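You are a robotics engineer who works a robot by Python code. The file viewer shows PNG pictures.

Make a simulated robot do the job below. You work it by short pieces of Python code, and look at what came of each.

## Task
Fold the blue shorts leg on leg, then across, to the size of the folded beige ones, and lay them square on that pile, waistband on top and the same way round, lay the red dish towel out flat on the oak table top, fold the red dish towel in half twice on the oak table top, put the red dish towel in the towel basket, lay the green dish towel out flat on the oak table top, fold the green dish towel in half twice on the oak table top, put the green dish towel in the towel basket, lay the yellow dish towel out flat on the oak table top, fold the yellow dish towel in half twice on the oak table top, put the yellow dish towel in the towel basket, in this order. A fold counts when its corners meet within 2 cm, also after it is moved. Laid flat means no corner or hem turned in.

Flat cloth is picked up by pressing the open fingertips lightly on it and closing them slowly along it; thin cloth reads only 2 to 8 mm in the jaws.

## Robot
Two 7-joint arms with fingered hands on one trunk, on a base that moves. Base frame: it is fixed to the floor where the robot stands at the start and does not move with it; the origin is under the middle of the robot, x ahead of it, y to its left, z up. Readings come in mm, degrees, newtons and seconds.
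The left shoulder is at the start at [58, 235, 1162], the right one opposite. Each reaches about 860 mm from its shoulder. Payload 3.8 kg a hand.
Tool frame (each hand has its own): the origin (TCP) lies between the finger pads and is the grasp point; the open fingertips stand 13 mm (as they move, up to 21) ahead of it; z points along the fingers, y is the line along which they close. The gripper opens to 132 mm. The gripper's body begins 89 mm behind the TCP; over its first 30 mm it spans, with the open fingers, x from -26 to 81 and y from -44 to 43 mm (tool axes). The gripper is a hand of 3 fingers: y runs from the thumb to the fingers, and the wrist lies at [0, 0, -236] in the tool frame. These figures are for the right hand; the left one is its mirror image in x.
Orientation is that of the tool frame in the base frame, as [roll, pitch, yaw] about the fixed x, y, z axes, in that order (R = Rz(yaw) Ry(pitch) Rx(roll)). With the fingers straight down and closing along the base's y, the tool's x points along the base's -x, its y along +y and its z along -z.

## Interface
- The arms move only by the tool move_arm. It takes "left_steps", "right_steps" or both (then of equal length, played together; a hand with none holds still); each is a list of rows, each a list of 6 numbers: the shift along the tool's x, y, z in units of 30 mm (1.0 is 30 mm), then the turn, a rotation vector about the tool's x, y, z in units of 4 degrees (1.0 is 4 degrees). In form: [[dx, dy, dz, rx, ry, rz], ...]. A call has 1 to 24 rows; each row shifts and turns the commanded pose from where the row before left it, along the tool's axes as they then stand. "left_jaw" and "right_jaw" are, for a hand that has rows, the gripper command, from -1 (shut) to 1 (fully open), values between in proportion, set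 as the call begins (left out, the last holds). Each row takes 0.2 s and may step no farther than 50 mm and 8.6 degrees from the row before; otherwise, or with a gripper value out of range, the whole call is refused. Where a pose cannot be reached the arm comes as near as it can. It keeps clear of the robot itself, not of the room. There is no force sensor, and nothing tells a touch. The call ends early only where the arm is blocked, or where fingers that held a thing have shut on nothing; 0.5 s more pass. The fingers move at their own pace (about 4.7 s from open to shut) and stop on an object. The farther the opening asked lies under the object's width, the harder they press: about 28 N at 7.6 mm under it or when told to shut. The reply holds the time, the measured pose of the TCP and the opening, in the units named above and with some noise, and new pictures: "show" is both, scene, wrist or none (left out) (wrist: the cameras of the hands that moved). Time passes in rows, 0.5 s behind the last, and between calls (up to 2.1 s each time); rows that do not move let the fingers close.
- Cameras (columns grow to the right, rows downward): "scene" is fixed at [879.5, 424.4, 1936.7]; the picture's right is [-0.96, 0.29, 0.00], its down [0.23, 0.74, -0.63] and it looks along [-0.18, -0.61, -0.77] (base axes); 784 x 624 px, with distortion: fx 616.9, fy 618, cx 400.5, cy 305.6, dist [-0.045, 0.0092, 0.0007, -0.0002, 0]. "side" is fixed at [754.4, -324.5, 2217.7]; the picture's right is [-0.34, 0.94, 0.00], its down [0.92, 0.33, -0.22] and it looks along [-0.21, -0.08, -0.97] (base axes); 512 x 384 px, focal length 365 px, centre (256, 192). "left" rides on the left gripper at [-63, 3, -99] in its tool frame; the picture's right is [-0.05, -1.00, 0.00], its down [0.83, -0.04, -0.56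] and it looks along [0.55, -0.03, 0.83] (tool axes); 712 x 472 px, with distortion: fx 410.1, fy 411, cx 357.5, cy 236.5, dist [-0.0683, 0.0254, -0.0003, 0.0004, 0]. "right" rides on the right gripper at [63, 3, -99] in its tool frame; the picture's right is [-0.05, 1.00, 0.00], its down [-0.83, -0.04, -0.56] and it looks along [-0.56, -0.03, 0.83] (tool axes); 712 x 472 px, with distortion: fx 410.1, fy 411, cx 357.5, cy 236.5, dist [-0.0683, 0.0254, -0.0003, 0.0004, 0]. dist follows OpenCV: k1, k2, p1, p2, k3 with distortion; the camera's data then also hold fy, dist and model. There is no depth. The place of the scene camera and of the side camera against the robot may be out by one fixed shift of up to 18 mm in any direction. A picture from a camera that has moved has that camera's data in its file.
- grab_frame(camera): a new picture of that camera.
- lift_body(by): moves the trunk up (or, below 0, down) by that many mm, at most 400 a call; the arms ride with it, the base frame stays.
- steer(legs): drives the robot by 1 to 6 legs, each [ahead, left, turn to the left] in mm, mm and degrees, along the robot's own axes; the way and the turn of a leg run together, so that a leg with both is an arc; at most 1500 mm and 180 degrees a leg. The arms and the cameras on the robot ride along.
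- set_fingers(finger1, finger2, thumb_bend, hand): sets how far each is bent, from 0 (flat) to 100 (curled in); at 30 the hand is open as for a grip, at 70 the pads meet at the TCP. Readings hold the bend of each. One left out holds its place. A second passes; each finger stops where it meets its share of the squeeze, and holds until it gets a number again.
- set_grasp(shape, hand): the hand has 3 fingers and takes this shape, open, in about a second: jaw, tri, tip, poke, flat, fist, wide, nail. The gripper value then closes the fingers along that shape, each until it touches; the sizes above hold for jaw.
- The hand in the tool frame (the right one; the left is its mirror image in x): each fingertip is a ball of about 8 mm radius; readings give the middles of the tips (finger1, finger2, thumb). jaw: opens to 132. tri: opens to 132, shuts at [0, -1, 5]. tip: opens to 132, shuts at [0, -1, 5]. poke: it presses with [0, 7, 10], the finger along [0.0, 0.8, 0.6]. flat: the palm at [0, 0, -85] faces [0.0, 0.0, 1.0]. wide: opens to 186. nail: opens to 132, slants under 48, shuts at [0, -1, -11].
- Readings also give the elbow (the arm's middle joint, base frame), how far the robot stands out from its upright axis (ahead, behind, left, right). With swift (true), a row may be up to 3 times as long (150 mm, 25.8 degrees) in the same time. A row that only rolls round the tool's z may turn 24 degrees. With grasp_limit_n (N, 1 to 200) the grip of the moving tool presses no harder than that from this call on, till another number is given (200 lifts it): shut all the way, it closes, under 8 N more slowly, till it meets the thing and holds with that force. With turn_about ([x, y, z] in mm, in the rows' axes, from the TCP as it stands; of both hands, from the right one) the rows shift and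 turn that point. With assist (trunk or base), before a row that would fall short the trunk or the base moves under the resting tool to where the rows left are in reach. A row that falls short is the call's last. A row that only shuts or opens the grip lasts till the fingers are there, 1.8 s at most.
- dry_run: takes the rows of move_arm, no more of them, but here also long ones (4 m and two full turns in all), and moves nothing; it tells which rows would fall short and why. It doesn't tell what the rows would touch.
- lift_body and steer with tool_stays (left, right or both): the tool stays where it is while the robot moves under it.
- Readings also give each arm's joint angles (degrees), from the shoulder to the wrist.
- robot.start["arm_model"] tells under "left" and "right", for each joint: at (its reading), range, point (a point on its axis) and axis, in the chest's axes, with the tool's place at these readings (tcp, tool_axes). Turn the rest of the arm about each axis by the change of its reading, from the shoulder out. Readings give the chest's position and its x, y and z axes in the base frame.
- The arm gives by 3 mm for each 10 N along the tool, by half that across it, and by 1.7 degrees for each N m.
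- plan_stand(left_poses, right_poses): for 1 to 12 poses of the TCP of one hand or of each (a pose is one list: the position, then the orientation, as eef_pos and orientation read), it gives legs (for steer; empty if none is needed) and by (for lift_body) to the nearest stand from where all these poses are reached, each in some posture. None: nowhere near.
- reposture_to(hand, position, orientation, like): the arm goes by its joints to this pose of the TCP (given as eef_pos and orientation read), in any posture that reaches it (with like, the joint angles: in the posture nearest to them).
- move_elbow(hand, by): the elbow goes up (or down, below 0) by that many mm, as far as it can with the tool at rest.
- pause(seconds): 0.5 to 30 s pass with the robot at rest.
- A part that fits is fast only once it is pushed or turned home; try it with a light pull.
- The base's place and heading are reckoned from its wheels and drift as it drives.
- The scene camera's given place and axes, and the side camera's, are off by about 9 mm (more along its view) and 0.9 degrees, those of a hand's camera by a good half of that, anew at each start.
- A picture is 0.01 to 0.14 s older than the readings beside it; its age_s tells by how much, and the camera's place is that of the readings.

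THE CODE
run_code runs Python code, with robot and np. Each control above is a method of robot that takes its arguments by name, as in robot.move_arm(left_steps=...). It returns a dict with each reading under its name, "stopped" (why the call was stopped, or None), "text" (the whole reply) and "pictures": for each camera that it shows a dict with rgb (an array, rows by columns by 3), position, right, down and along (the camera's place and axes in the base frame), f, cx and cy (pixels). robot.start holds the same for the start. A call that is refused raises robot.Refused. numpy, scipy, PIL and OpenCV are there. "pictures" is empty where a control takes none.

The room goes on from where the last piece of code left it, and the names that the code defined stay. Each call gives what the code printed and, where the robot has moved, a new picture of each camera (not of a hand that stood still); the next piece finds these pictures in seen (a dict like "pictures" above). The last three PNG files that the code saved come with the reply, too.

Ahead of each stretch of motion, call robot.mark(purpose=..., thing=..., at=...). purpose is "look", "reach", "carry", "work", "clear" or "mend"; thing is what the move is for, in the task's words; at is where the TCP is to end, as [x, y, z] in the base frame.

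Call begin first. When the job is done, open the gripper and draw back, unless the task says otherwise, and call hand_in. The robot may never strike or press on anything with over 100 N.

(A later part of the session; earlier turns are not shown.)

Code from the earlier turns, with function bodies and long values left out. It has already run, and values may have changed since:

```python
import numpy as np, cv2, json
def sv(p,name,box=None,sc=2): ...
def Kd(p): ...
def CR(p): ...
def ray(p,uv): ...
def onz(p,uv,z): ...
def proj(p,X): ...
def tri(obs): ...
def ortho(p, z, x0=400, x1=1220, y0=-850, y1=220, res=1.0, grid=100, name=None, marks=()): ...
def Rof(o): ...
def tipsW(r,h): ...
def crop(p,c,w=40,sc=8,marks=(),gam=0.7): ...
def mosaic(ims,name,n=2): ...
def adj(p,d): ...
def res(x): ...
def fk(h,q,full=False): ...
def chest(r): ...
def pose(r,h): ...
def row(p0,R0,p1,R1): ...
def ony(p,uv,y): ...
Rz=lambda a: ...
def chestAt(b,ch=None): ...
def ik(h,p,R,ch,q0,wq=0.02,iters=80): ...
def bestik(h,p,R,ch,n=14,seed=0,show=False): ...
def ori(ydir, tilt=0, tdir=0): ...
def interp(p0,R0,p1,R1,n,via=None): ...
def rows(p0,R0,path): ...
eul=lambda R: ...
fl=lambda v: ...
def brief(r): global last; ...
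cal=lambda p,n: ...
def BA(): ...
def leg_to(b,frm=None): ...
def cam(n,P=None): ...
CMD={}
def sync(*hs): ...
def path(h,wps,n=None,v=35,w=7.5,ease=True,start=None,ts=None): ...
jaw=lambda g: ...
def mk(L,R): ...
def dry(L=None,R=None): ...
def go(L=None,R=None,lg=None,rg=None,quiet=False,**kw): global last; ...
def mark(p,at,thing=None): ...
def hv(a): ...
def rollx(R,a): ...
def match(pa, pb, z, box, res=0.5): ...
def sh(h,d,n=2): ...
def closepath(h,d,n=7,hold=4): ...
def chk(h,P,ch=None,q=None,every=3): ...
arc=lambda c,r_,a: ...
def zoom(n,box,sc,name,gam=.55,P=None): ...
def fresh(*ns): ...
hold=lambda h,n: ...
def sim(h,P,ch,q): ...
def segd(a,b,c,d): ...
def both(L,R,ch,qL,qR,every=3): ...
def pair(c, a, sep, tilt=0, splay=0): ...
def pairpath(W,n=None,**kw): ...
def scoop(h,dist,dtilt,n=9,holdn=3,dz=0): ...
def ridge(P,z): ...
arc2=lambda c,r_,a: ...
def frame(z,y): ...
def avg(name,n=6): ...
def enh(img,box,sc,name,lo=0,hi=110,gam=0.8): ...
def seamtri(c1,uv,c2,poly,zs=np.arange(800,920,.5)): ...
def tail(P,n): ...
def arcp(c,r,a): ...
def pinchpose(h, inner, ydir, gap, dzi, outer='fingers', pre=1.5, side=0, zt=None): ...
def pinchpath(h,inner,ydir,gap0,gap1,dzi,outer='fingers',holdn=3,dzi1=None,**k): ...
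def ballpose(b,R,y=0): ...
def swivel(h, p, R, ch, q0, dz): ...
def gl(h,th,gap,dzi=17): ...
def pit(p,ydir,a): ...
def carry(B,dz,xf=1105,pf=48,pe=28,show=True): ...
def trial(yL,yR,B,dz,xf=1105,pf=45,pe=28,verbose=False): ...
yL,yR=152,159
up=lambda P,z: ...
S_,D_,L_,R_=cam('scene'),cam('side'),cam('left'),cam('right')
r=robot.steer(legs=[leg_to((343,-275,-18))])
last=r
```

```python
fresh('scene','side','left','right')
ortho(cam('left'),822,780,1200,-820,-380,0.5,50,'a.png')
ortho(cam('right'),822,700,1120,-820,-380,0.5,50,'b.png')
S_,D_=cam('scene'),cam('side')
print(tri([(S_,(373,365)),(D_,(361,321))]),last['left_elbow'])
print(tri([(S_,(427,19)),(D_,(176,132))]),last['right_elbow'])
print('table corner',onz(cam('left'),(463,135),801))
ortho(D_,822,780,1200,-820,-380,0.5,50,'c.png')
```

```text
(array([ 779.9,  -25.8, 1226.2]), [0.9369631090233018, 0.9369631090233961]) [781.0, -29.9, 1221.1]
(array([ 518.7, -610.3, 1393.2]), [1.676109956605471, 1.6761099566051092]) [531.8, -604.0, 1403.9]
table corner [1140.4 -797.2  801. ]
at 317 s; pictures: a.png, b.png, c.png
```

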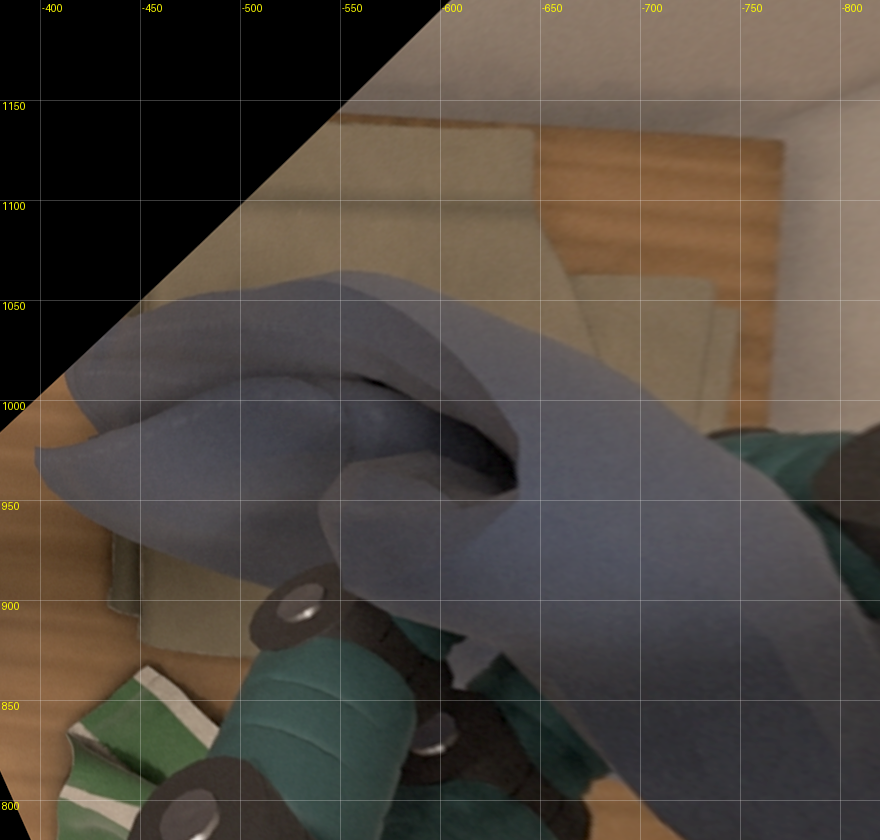

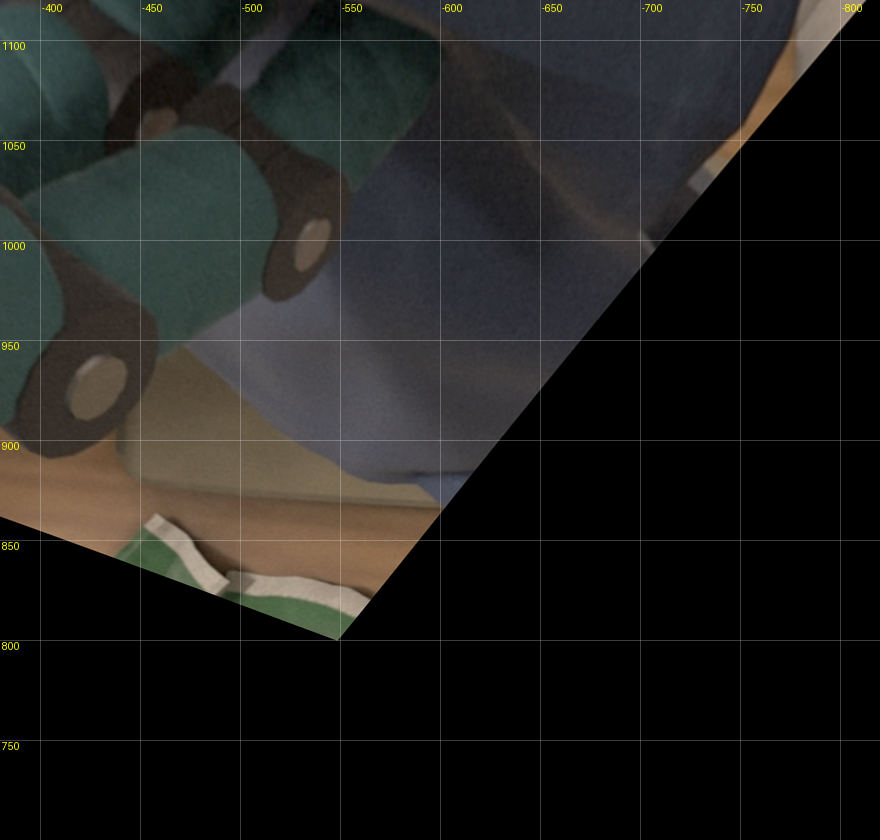

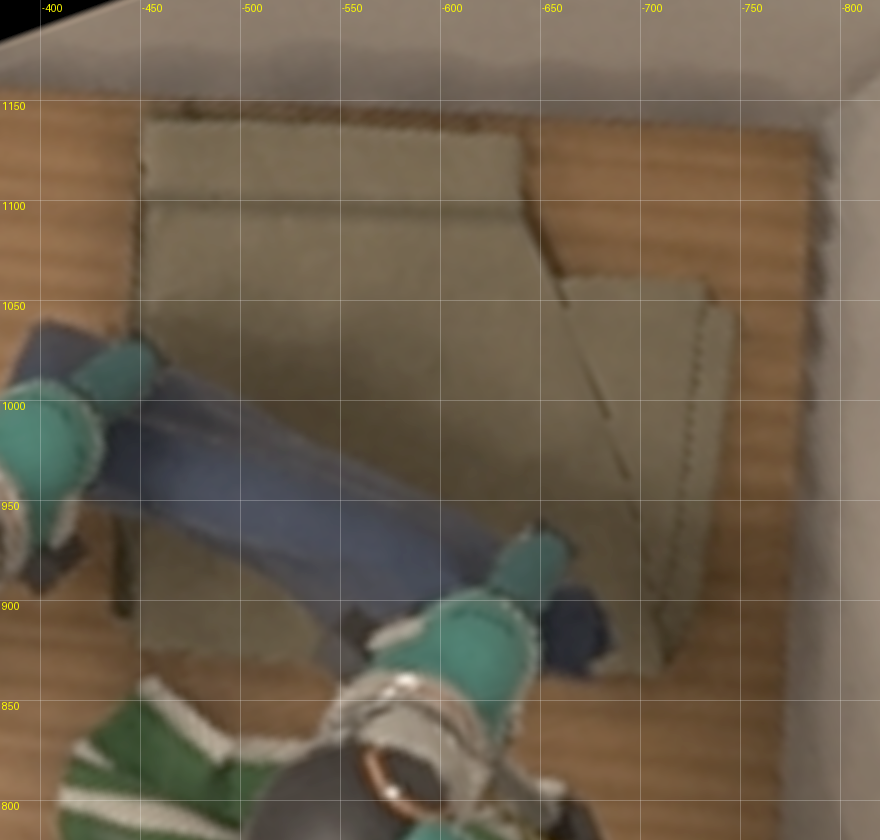

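```python
SEP=172.0
def grips(xl,yl,z,hd,pitch,dzr=-2.5):
    pl=np.array([xl,yl,z]);pr=pl+hv(hd-90)*SEP+[0,0,dzr]
    return pit(pl,yL+hd+5.8,pitch),pit(pr,yR+hd+5.8,pitch)
def gpath(W,n,**k):
    G=[grips(*w) for w in W];return path('left',[g[0] for g in G],n=n,**k),path('right',[g[1] for g in G],n=n,**k)
L,R=gpath([(1025,-455,1095,-13,39),(1088,-495,1078,-1,42)],10)
both(L,R,chest(last),np.array(last['left_joint angles']),np.array(last['right_joint angles']),3)
ok=dry(L,R)
```

```text
0 L 0 [ 960. -414. 1095.] [ 107.   52.  -64.   89. -101.   73.   35.] R 0 [ 891. -572. 1093.] [ 151.   40. -131.   91.  104.  -56.  -91.] elR [ 536. -607. 1400.] d 183
3 L 0 [1006. -443. 1095.] [ 109.   44.  -66.   76. -106.   71.   38.] R 0 [ 959. -609. 1093.] [ 143.   40. -130.   77.  103.  -51. -107.] elR [ 561. -621. 1365.] d 184
6 L 0 [1051. -471. 1091.] [ 111.   34.  -69.   59. -111.   68.   39.] R 0 [1027. -642. 1089.] [ 132.   37. -124.   56.  108.  -47. -129.] elR [ 594. -626. 1311.] d 185
9 L 0 [1088. -495. 1078.] [ 113.   23.  -70.   38. -113.   64.   38.] R 0 [1085. -667. 1076.] [ 117.   23. -110.   13.  117.  -53. -165.] elR [ 640. -576. 1214.] d 185
every row is in reach
at 319 s; pictures: scene, side
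```

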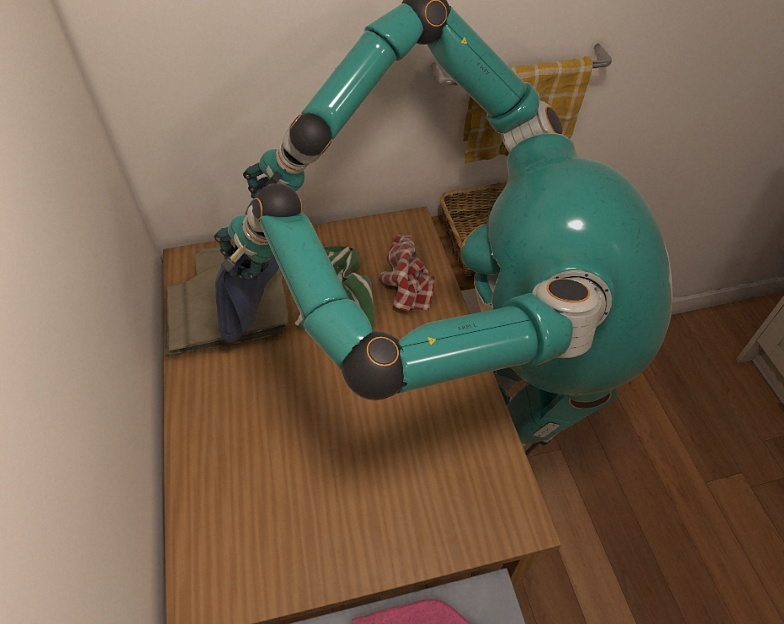

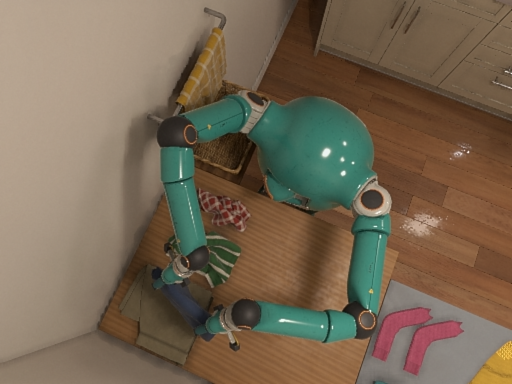

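```python
for pf in (42,49):
    L,R=gpath([(1025,-455,1095,-13,42),(1086,-495,1078,-1,pf)],10)
    L2,R2=gpath([(1080,-495,1005,-1,pf),(1035,-494,985,-1,pf-4),(912,-492,845,-1,28)],12,start=None) if False else (None,None)
    G=[grips(*w) for w in [(1080,-495,1005,-1,pf),(1035,-494,985,-1,pf-4),(912,-492,845,-1,28)]]
    L2=path('left',[g[0] for g in G],n=12,start=L[-1]);R2=path('right',[g[1] for g in G],n=12,start=R[-1])
    print(pf);both(L+L2,R+R2,chest(last),np.array(last['left_joint angles']),np.array(last['right_joint angles']),3)
```

```text
42
0 L 0 [ 960. -414. 1095.] [ 107.   52.  -64.   89. -101.   72.   35.] R 0 [ 891. -572. 1093.] [ 152.   40. -131.   91.  104.  -56.  -90.] elR [ 535. -606. 1400.] d 183
3 L 0 [1005. -442. 1095.] [ 108.   45.  -66.   79. -108.   69.   40.] R 0 [ 958. -608. 1093.] [ 144.   40. -131.   79.  100.  -49. -103.] elR [ 559. -619. 1369.] d 185
6 L 0 [1050. -471. 1091.] [ 110.   36.  -69.   63. -113.   67.   42.] R 0 [1026. -642. 1089.] [ 134.   38. -126.   59.  105.  -45. -126.] elR [ 590. -627. 1317.] d 185
9 L 0 [1086. -495. 1078.] [ 113.   23.  -70.   39. -114.   64.   39.] R 0 [1083. -667. 1076.] [ 118.   26. -111.   19.  116.  -51. -162.] elR [ 635. -590. 1225.] d 185
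12 L 0 [1080. -495. 1007.] [ 107.   24.  -73.   46. -118.   60.   46.] R 0 [1077. -667. 1004.] [ 116.   30. -117.   34.  112.  -41. -150.] elR [ 629. -617. 1216.] d 185
15 L 0 [1010. -494.  968.] [ 104.   28.  -74.   64. -120.   68.   58.] R 0 [1007. -666.  965.] [ 123.   41. -126.   63.  105.  -35. -133.] elR [ 597. -662. 1266.] d 184
18 L 0 [ 951. -492.  909.] [  99.   28.  -76.   75. -122.   71.   67.] R 0 [ 948. -664.  907.] [ 124.   44. -132.   78.   97.  -30. -120.] elR [ 584. -680. 1273.] d 183
21 L 0 [ 912. -492.  845.] [  95.   26.  -79.   77. -124.   70.   72.] R 0 [ 909. -664.  842.] [ 121.   44. -135.   82.   89.  -26. -111.] elR [ 588. -686. 1252.] d 182
49
0 L 0 [ 960. -414. 1095.] [ 107.   52.  -64.   89. -101.   72.   35.] R 0 [ 891. -572. 1093.] [ 152.   40. -131.   91.  104.  -56.  -90.] elR [ 535. -606. 1400.] d 183
3 L 0 [1005. -442. 1095.] [ 108.   45.  -66.   79. -108.   69.   40.] R 0 [ 958. -608. 1093.] [ 144.   40. -131.   79.  100.  -49. -103.] elR [ 559. -619. 1369.] d 185
6 L 0 [1050. -471. 1091.] [ 109.   37.  -69.   67. -116.   65.   45.] R 0 [1026. -642. 1089.] [ 135.   38. -128.   63.  101.  -41. -119.] elR [ 586. -629. 1324.] d 186
9 L 0 [1086. -495. 1078.] [ 110.   28.  -71.   53. -122.   61.   50.] R 0 [1083. -667. 1076.] [ 123.   34. -120.   43.  106.  -37. -142.] elR [ 614. -627. 1262.] d 186
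12 L 0 [1080. -495. 1007.] [ 104.   28.  -74.   57. -128.   57.   57.] R 0 [1077. -667. 1004.] [ 120.   33. -126.   48.  100.  -29. -130.] elR [ 619. -631. 1240.] d 186
15 L 0 [1010. -494.  968.] [ 102.   30.  -75.   71. -128.   66.   65.] R 0 [1007. -666.  965.] [ 126.   41. -133.   70.   92.  -27. -116.] elR [ 593. -660. 1279.] d 185
18 L 0 [ 951. -492.  909.] [  98.   29.  -76.   77. -126.   71.   70.] R 0 [ 948. -664.  907.] [ 125.   44. -135.   80.   89.  -27. -111.] elR [ 583. -678. 1278.] d 183
21 L 0 [ 912. -492.  845.] [  94.   26.  -78.   77. -125.   71.   72.] R 0 [ 909. -664.  842.] [ 121.   44. -136.   82.   89.  -26. -111.] elR [ 588. -686. 1253.] d 182
at 319 s; pictures: none, as the robot has not moved
```

```python
L,R=gpath([(1025,-455,1095,-13,41),(1082,-495,1080,-1,46)],11)
r=go(tail(L,2),tail(R,2))
fresh('scene','side','left')
enh(avg('scene',3),(130,180,310,380),5,'a.png',0,200)
enh(avg('side',3),(85,250,235,384),6,'b.png',0,200)
```

```text
t 324.1 stopped None base [342.0, -278.0, -17.3] chest [352.0, -281.1, 1150.6] trunk [-445.0, 36.0]
  left [1081.5, -495.7, 1080.1] [-134.2, 0.1, -113.5] gap 13.3 q [ 111.   27.  -71.   49. -119.   63.   46.] el [ 768. -177. 1206.]
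  right [1078.9, -667.0, 1076.9] [-134.1, 0.2, -106.0] gap 12.9 q [ 120.   34. -109.   39.  102.  -44. -147.] el [ 616. -630. 1249.]
  err left [-0.5 -0.7  0.1] [ 0.2  0.1 -0.3] gap 13.3 tipz [1070.2 1072.2 1086.9]
  err right [-0.1 -0.  -0.6] [0.2 0.  0.2] gap 12.9 tipz [1068.3 1067.5 1083.6]
at 326 s; pictures: scene, right, left, side, a.png, b.png
```

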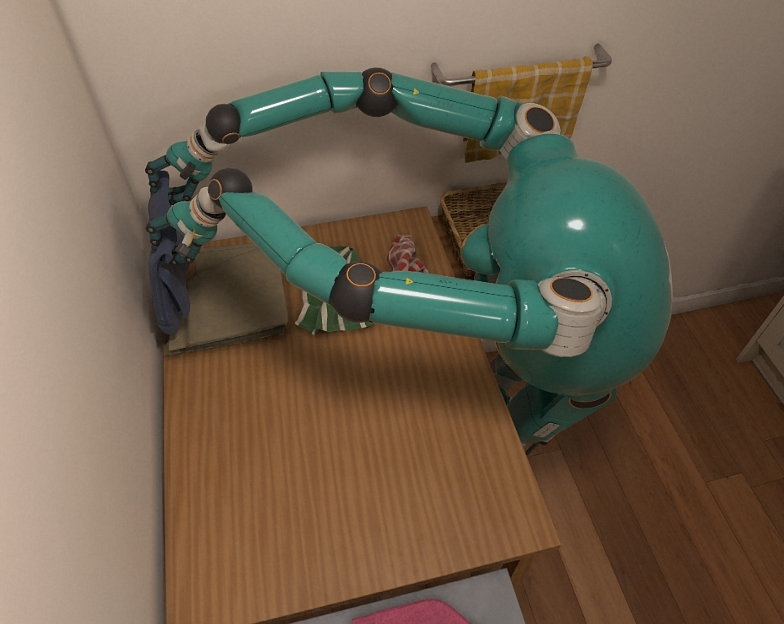

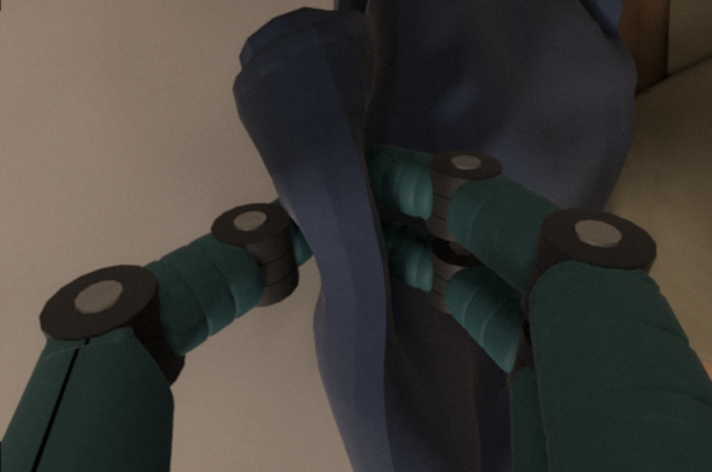

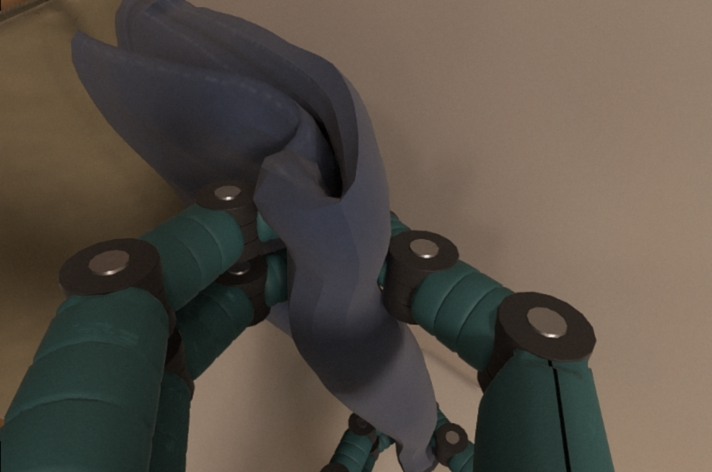

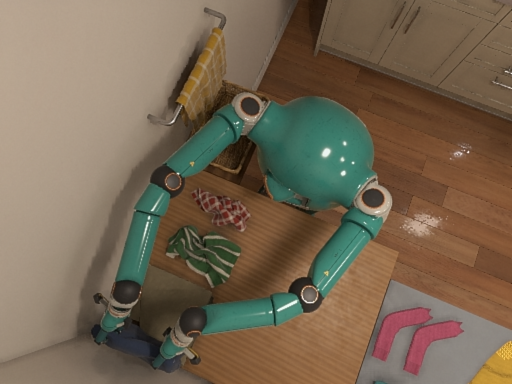

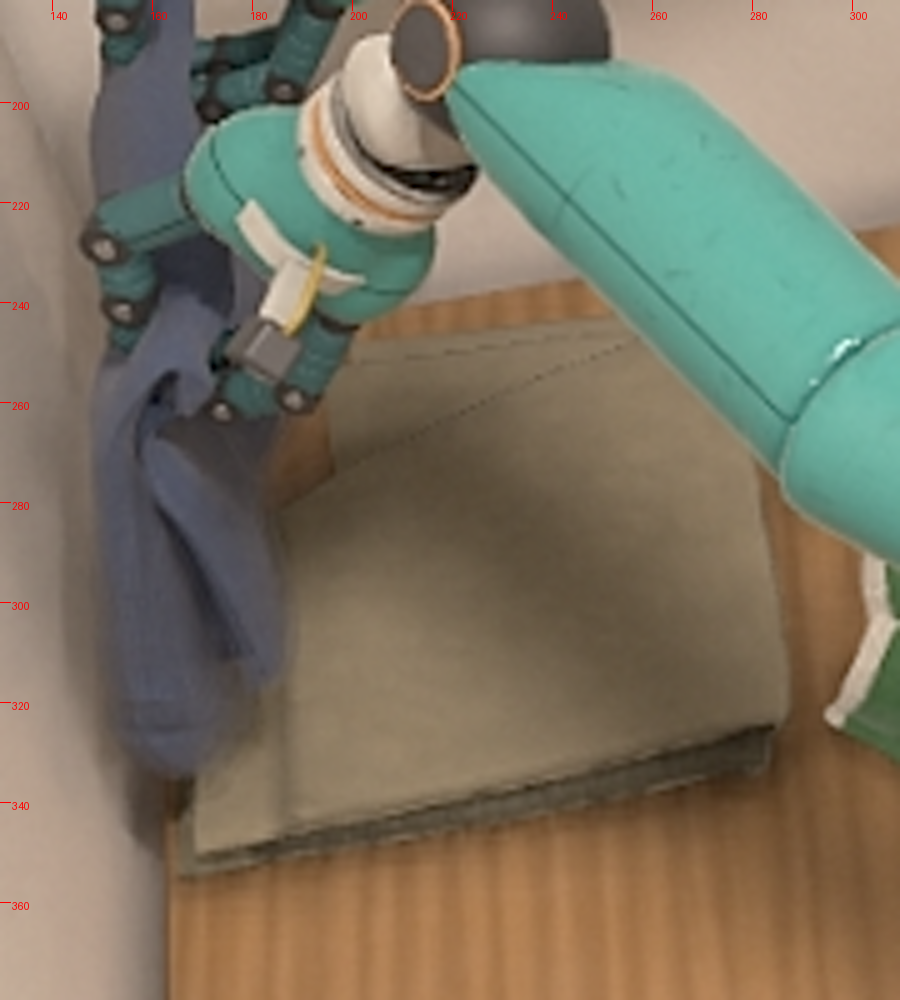

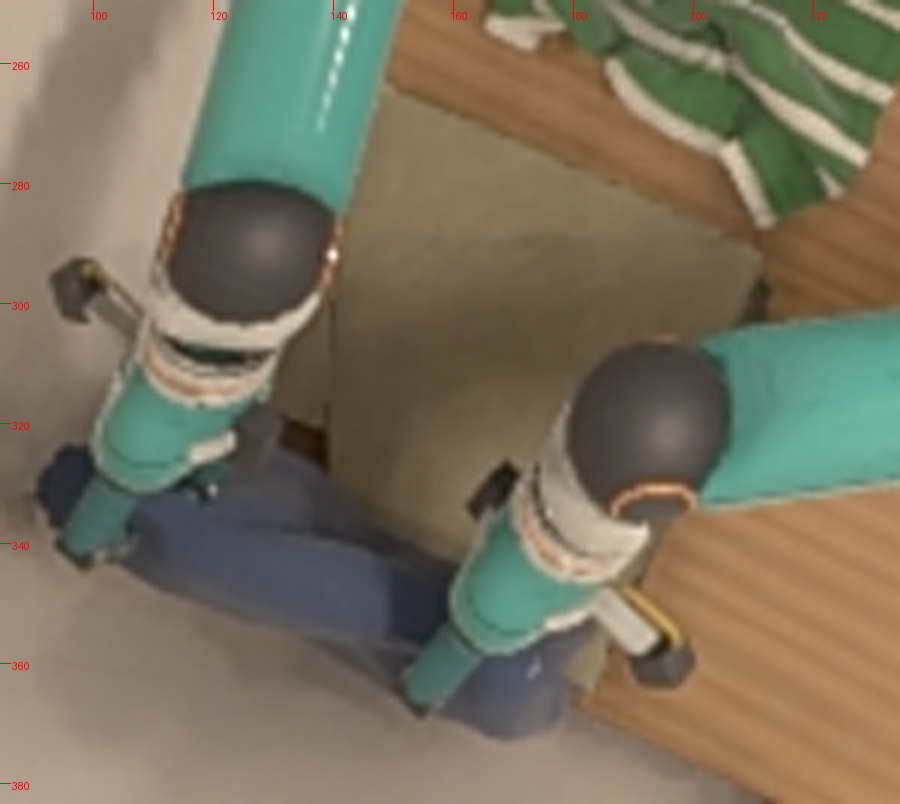

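```python
for i in range(3): fresh('scene','left')
enh(avg('scene',3),(140,270,220,370),9,'a.png',0,160)
enh(avg('left',3),(0,0,300,200),3,'b.png',0,100)
S_,L_=cam('scene'),cam('left')
for z in(845,855,865,875): print(z,onz(S_,(164,335),z).round(),onz(L_,(125,5),z).round())
print(onz(S_,(168.5,350),822))
print('leg',tri([(S_,(183,317)),(L_,(77,34))]))
```

```text
845 [1142. -474.  845.] [1132. -470.  845.]
855 [1139. -466.  855.] [1129. -467.  855.]
865 [1137. -458.  865.] [1126. -465.  865.]
875 [1134. -449.  875.] [1123. -463.  875.]
[1139.8 -449.4  822. ]
leg (array([1085.4, -456.4,  910.4]), [0.32318148441597383, 0.3231814844160852])
at 328 s; pictures: a.png, b.png
```

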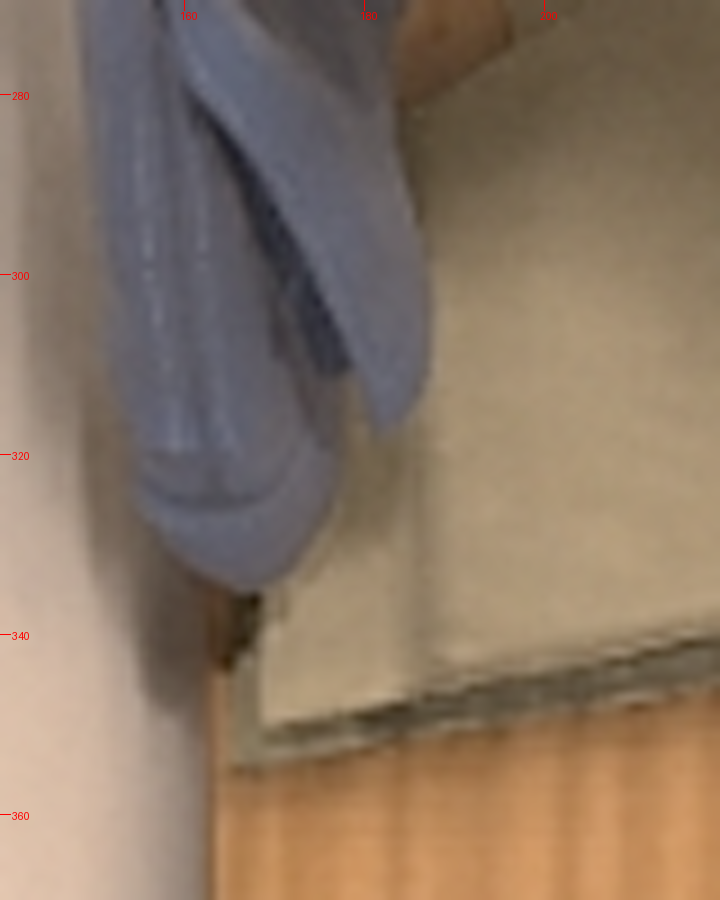

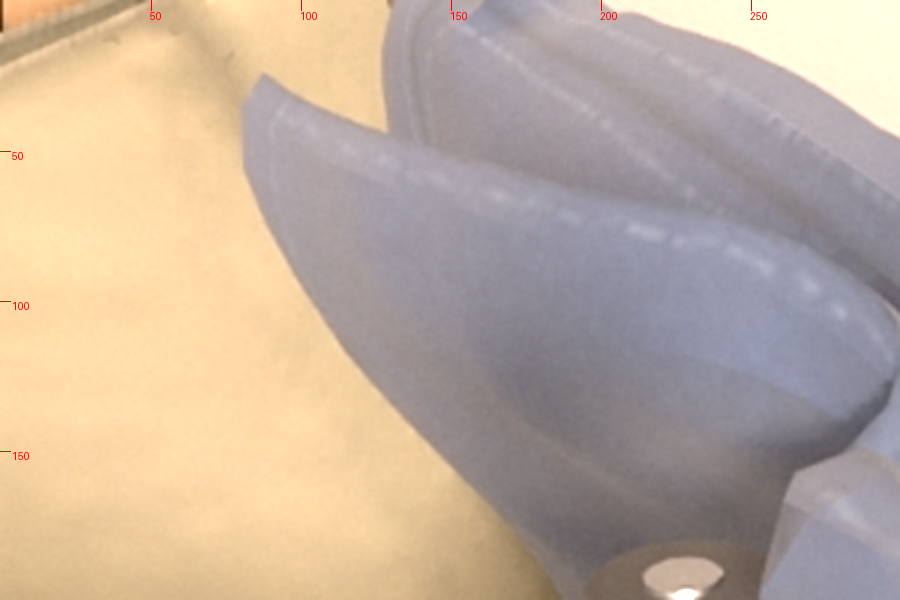

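```python
L,R=gpath([(1092,-493,1060,-1,46),(1092,-493,1040,-1,46),(1074,-493,1026,-1,46),(1064,-493,1000,-1,46)],8,ease=False)
if dry(L,R): r=go(L,R)
fresh('scene','left','side')
enh(avg('scene',3),(130,200,270,370),6,'a.png',0,160)
```

```text
every row is in reach
t 331.0 stopped None base [342.0, -278.0, -17.3] chest [351.8, -280.9, 1150.8] trunk [-445.0, 36.0]
  left [1063.7, -493.6, 1000.8] [-133.8, 0.2, -113.1] gap 13.3 q [ 104.   29.  -74.   59. -126.   60.   57.] el [ 776. -158. 1166.]
  right [1060.9, -665.3, 997.4] [-134.1, 0.2, -106.1] gap 12.9 q [ 119.   37. -118.   52.   94.  -34. -130.] el [ 611. -650. 1240.]
  err left [-0.3 -0.6  0.8] [ 0.1 -0.3  0.1] gap 13.3 tipz [ 990.9  992.8 1007.6]
  err right [-0.1 -0.3 -0.1] [0.2 0.  0.1] gap 12.9 tipz [ 988.8  988.  1004.1]
at 332 s; pictures: scene, right, left, side, a.png
```

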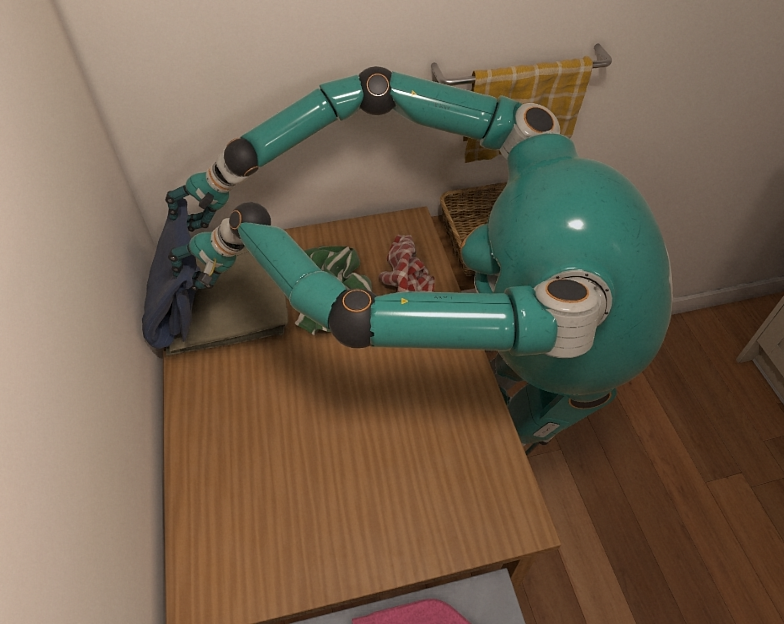

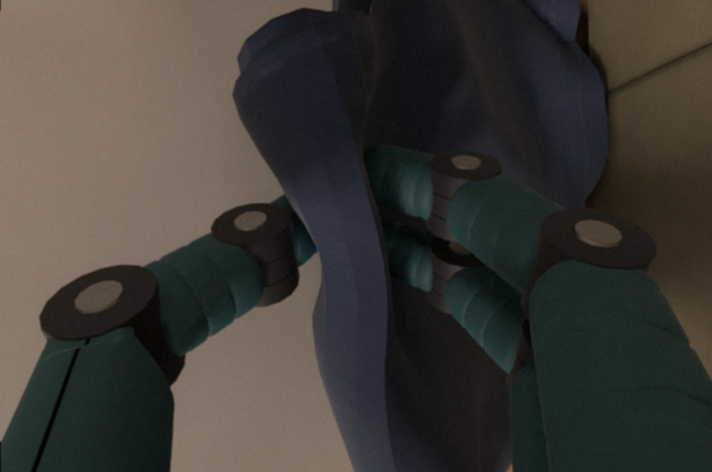

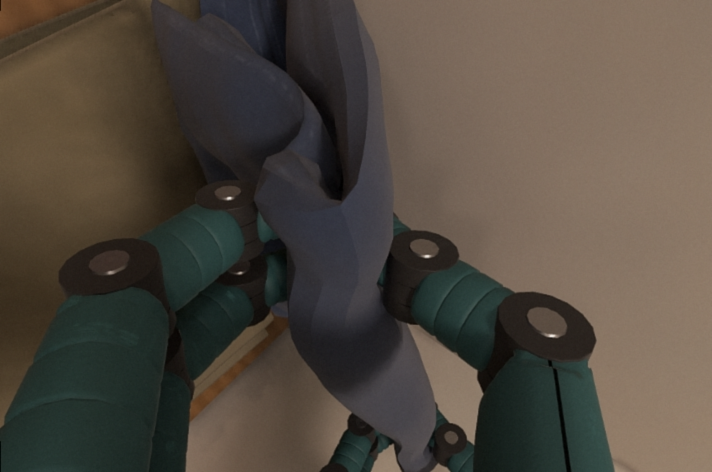

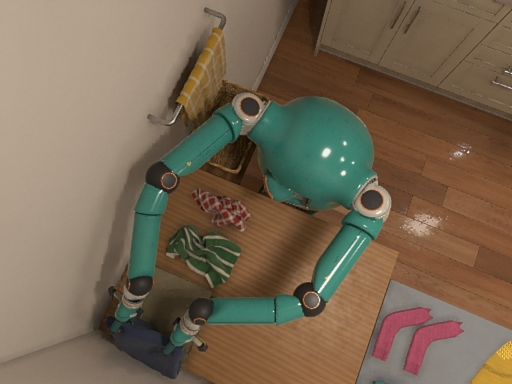

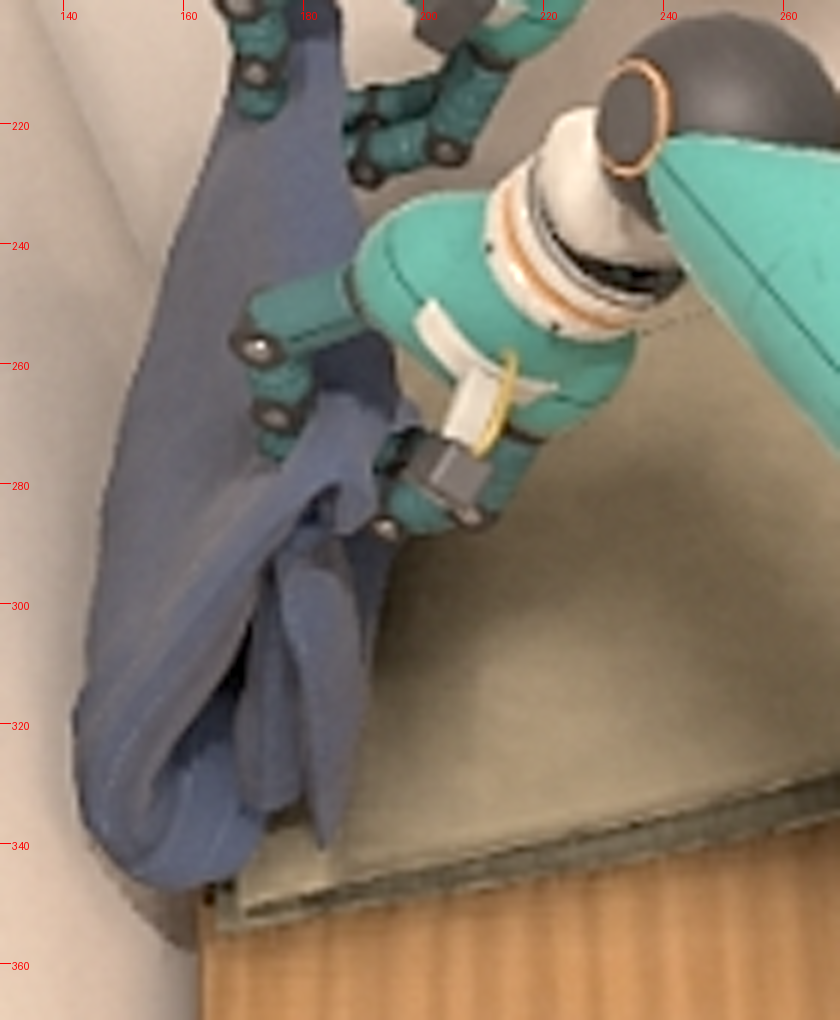

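```python
L,R=gpath([(1052,-493,982,-1,45),(995,-493,965,-1,42),(965,-492,942,-1,39)],7,ease=False)
if dry(L,R): r=go(L,R)
fresh('scene','left','side')
enh(avg('scene',3),(130,200,300,370),6,'a.png',0,160)
enh(avg('side',3),(85,250,235,384),6,'b.png',0,200)
```

```text
every row is in reach
t 333.6 stopped None base [342.0, -278.0, -17.3] chest [351.9, -281.0, 1150.5] trunk [-445.0, 36.0]
  left [964.0, -492.5, 943.3] [-140.9, 0.0, -113.3] gap 12.9 q [ 100.   31.  -76.   80. -128.   71.   71.] el [ 781. -139. 1146.]
  right [961.8, -664.1, 940.4] [-140.9, 0.1, -106.3] gap 12.9 q [ 123.   49. -124.   82.   77.  -34. -107.] el [ 570. -700. 1272.]
  err left [-1.  -0.5  1.3] [-0.  -0.1 -0.1] gap 12.9 tipz [934.1 935.1 948.9]
  err right [-0.2 -0.1  0.9] [ 0.1 -0.1 -0.1] gap 12.9 tipz [932.3 931.6 945.8]
at 335 s; pictures: scene, right, left, side, a.png, b.png
```

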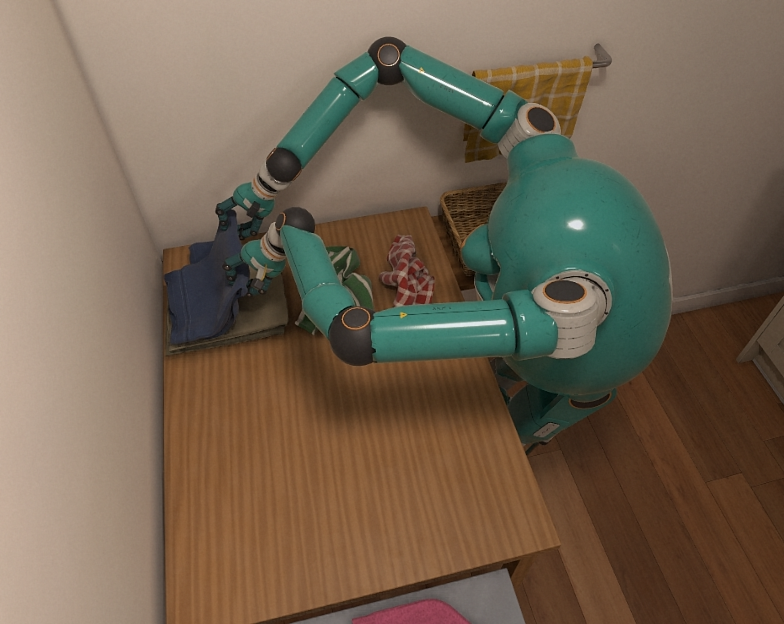

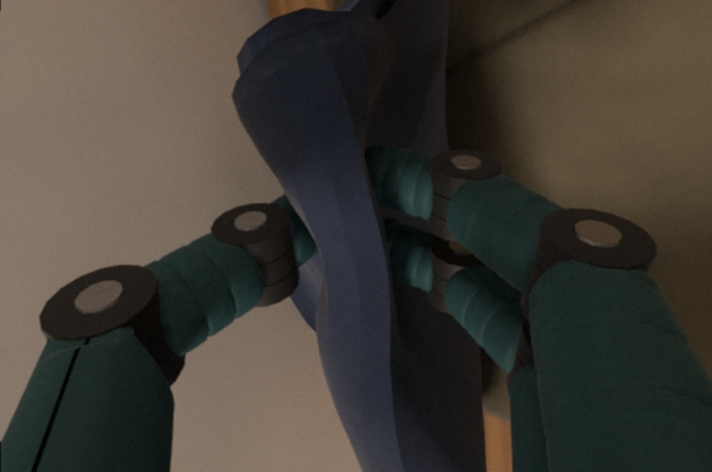

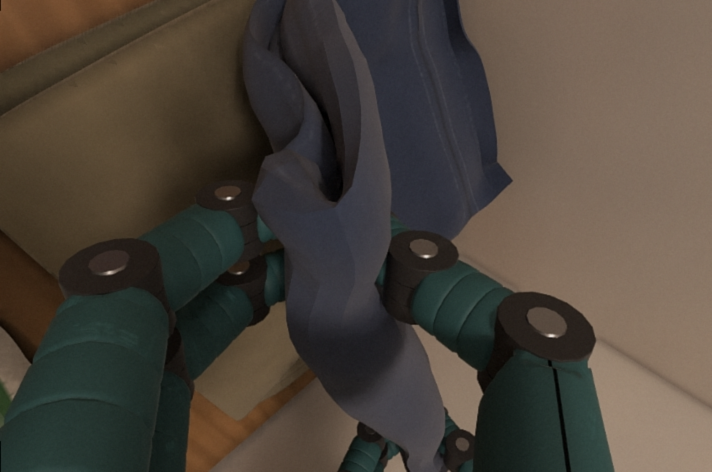

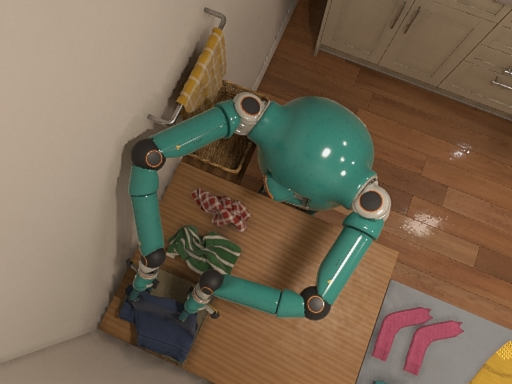

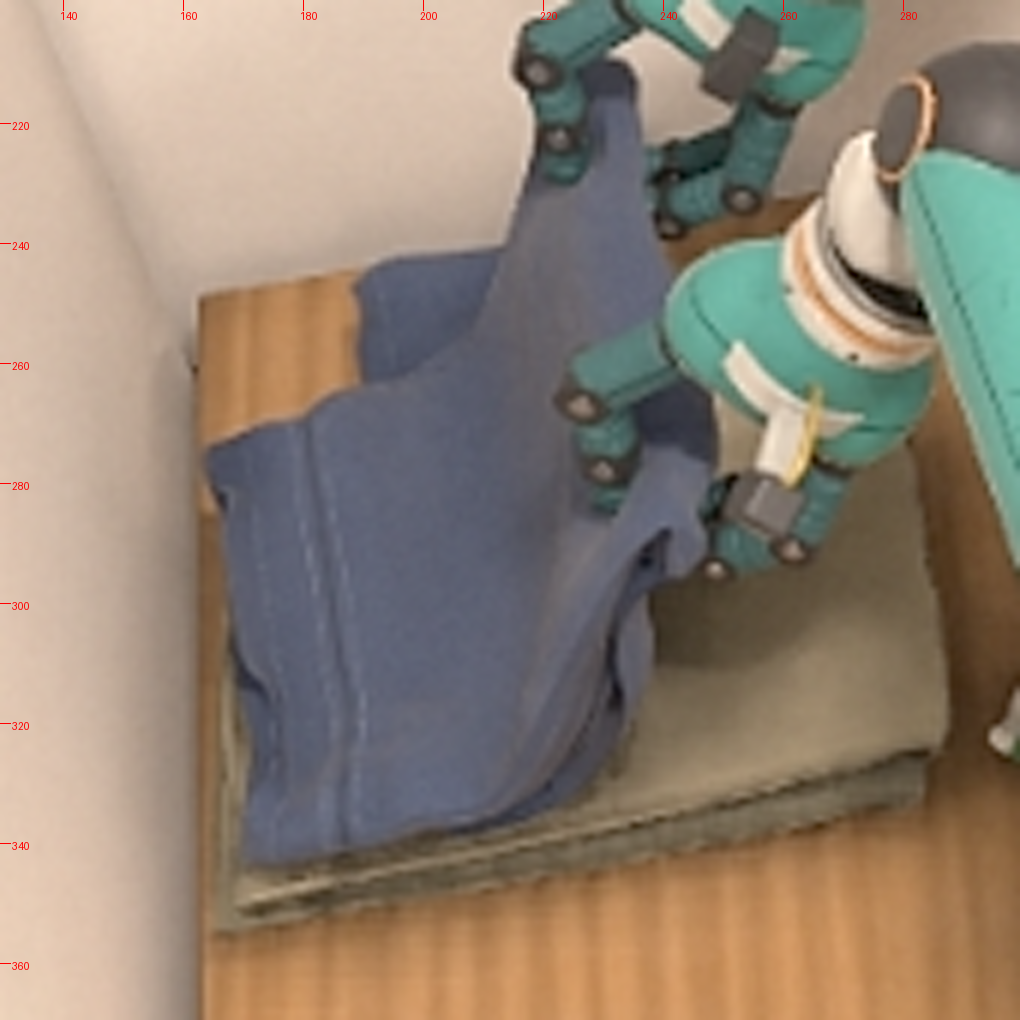

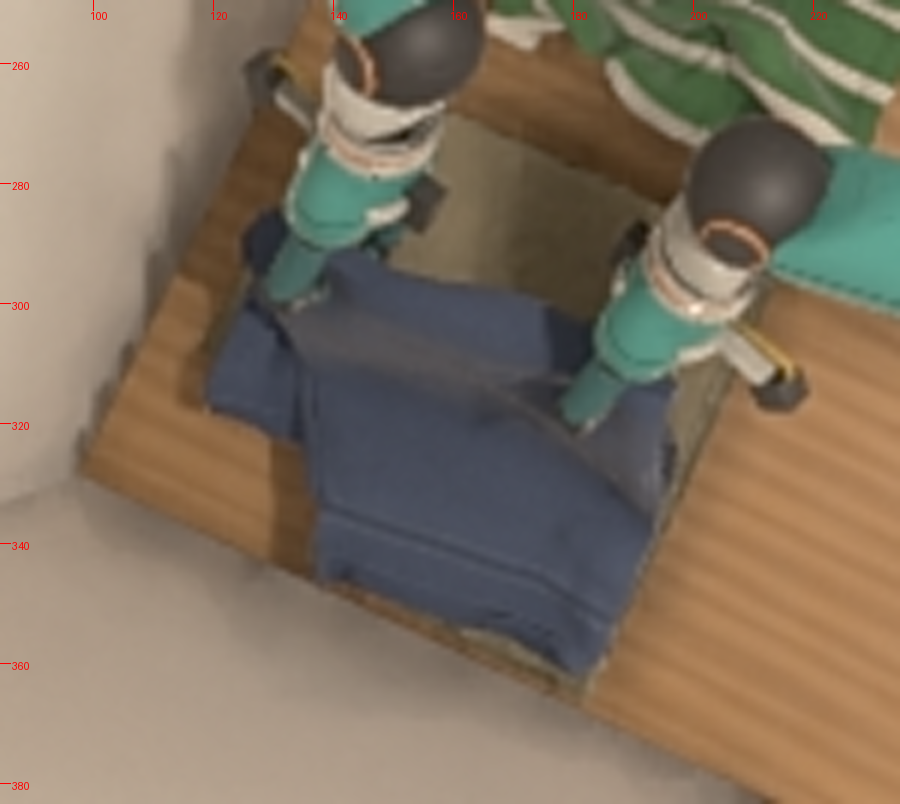

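```python
ch=chest(last)
for dz in(30,45,60):
    q,e,el=swivel('right',*CMD['right'],ch,last['right_joint angles'],dz)
    L,R=gpath([(925,-492,895,-1,34),(905,-492,850,-1,28)],6,ease=False)
    o=sim('right',R,ch,q);print(dz,q.round(),el.round(),o[-1][1].round(),o[-1][2].round())
r=robot.move_elbow(hand='right',by=35);brief(r)
```

```text
30 [ 131.   42. -140.   81.   86.  -23. -104.] [ 582. -661. 1301.] [ 124.   43. -141.   85.   91.  -23. -109.] [ 588. -676. 1268.]
45 [ 133.   39. -145.   81.   90.  -19. -104.] [ 586. -646. 1309.] [ 126.   40. -145.   85.   95.  -19. -109.] [ 593. -662. 1275.]
60 [ 133.   39. -145.   81.   90.  -19. -104.] [ 586. -646. 1309.] [ 126.   40. -145.   85.   95.  -19. -109.] [ 593. -662. 1275.]
t 335.7 stopped None base [342.0, -278.0, -17.3] chest [351.4, -281.0, 1150.8] trunk [-445.0, 36.0]
  left [963.6, -492.8, 943.5] [-141.0, 0.0, -113.3] gap 12.9 q [ 100.   31.  -76.   79. -128.   70.   71.] el [ 781. -139. 1150.]
  right [961.4, -664.8, 939.9] [-140.8, 0.2, -106.3] gap 12.9 q [ 131.   41. -142.   81.   86.  -22. -103.] el [ 583. -657. 1304.]
at 336 s; pictures: scene, side
```

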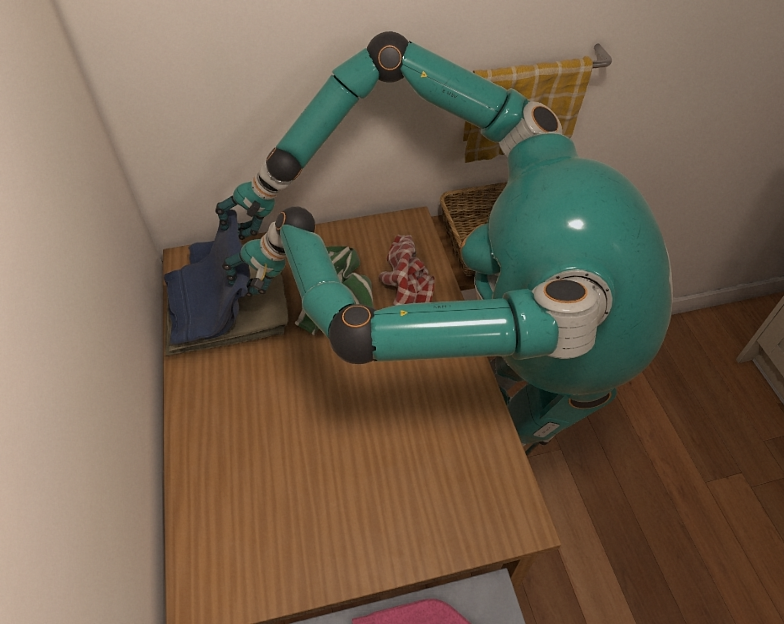

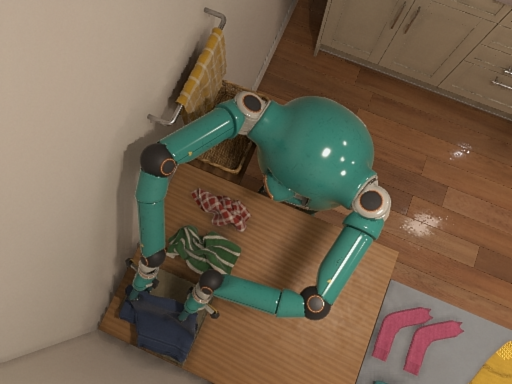

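```python
L,R=gpath([(930,-491,900,-1.3,35),(906,-490,852,-1.8,30)],7)
if dry(L,R): r=go(L,R)
fresh('scene','left','side','right')
enh(avg('scene',3),(150,200,320,370),6,'a.png',0,160)
ortho(cam('side'),835,780,1200,-820,-380,0.5,50,'b.png')
ortho(cam('left'),830,780,1200,-820,-380,0.5,50,'c.png')
```

```text
every row is in reach
t 338.1 stopped stopped in row 7 (right hand): the arm was blocked; the commanded pose is now the measured one base [342.0, -278.1, -17.3] chest [352.4, -281.0, 1149.8] trunk [-445.0, 36.0]
  left [910.4, -490.5, 866.3] [-148.7, 0.1, -113.9] gap 13.3 q [  96.   28.  -79.   82. -127.   72.   75.] el [ 777. -146. 1113.]
  right [906.6, -662.2, 863.8] [-148.7, 0.0, -107.0] gap 12.9 q [ 118.   51. -125.   88.   74.  -34. -103.] el [ 568. -716. 1246.]
  err left [ 4.4 -0.5 14.3] [-0.4 -1.2  0.1] gap 13.3 tipz [858.  858.9 870.5]
  err right [ 6.  -0.3 14.3] [-0.4 -1.2 -0. ] gap 12.9 tipz [856.4 855.4 867.7]
STOPPED stopped in row 7 (right hand): the arm was blocked; the commanded pose is now the measured one t: 338.1
left_eef_pos: [910.4, -490.5, 866.3]
left_orientation: [-148.7, 0.1, -113.9]
left_finger_gap: 13.3
left_shape: jaw
left_bend: [70.0, 70.0, 67.0]
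left_fingertips: [[-12.3, 10.7, 3.2], [12.1, 9.7, 2.7], [0.1, -11.4, 2.0]]
left_joint angles: [95.7, 28.0, -78.6, 81.9, -126.9, 71.8, 74.8]
left_elbow: [777.0, -145.9, 1112.9]
right_eef_pos: [906.6, -662.2, 863.8]
right_orientation: [-148.7, 0.0, -107.0]
right_finger_gap: 12.9
right_shape: jaw
right_bend: [70.0, 69.0, 67.0]
right_fingertips: [[12.2, 8.6, 3.4], [-12.3, 11.4, 2.9], [0.1, -11.7, 2.5]]
right_joint angles: [117.8, 50.7, -124.8, 88
at 339 s; pictures: scene, right, left, side, a.png, b.png, c.png
```

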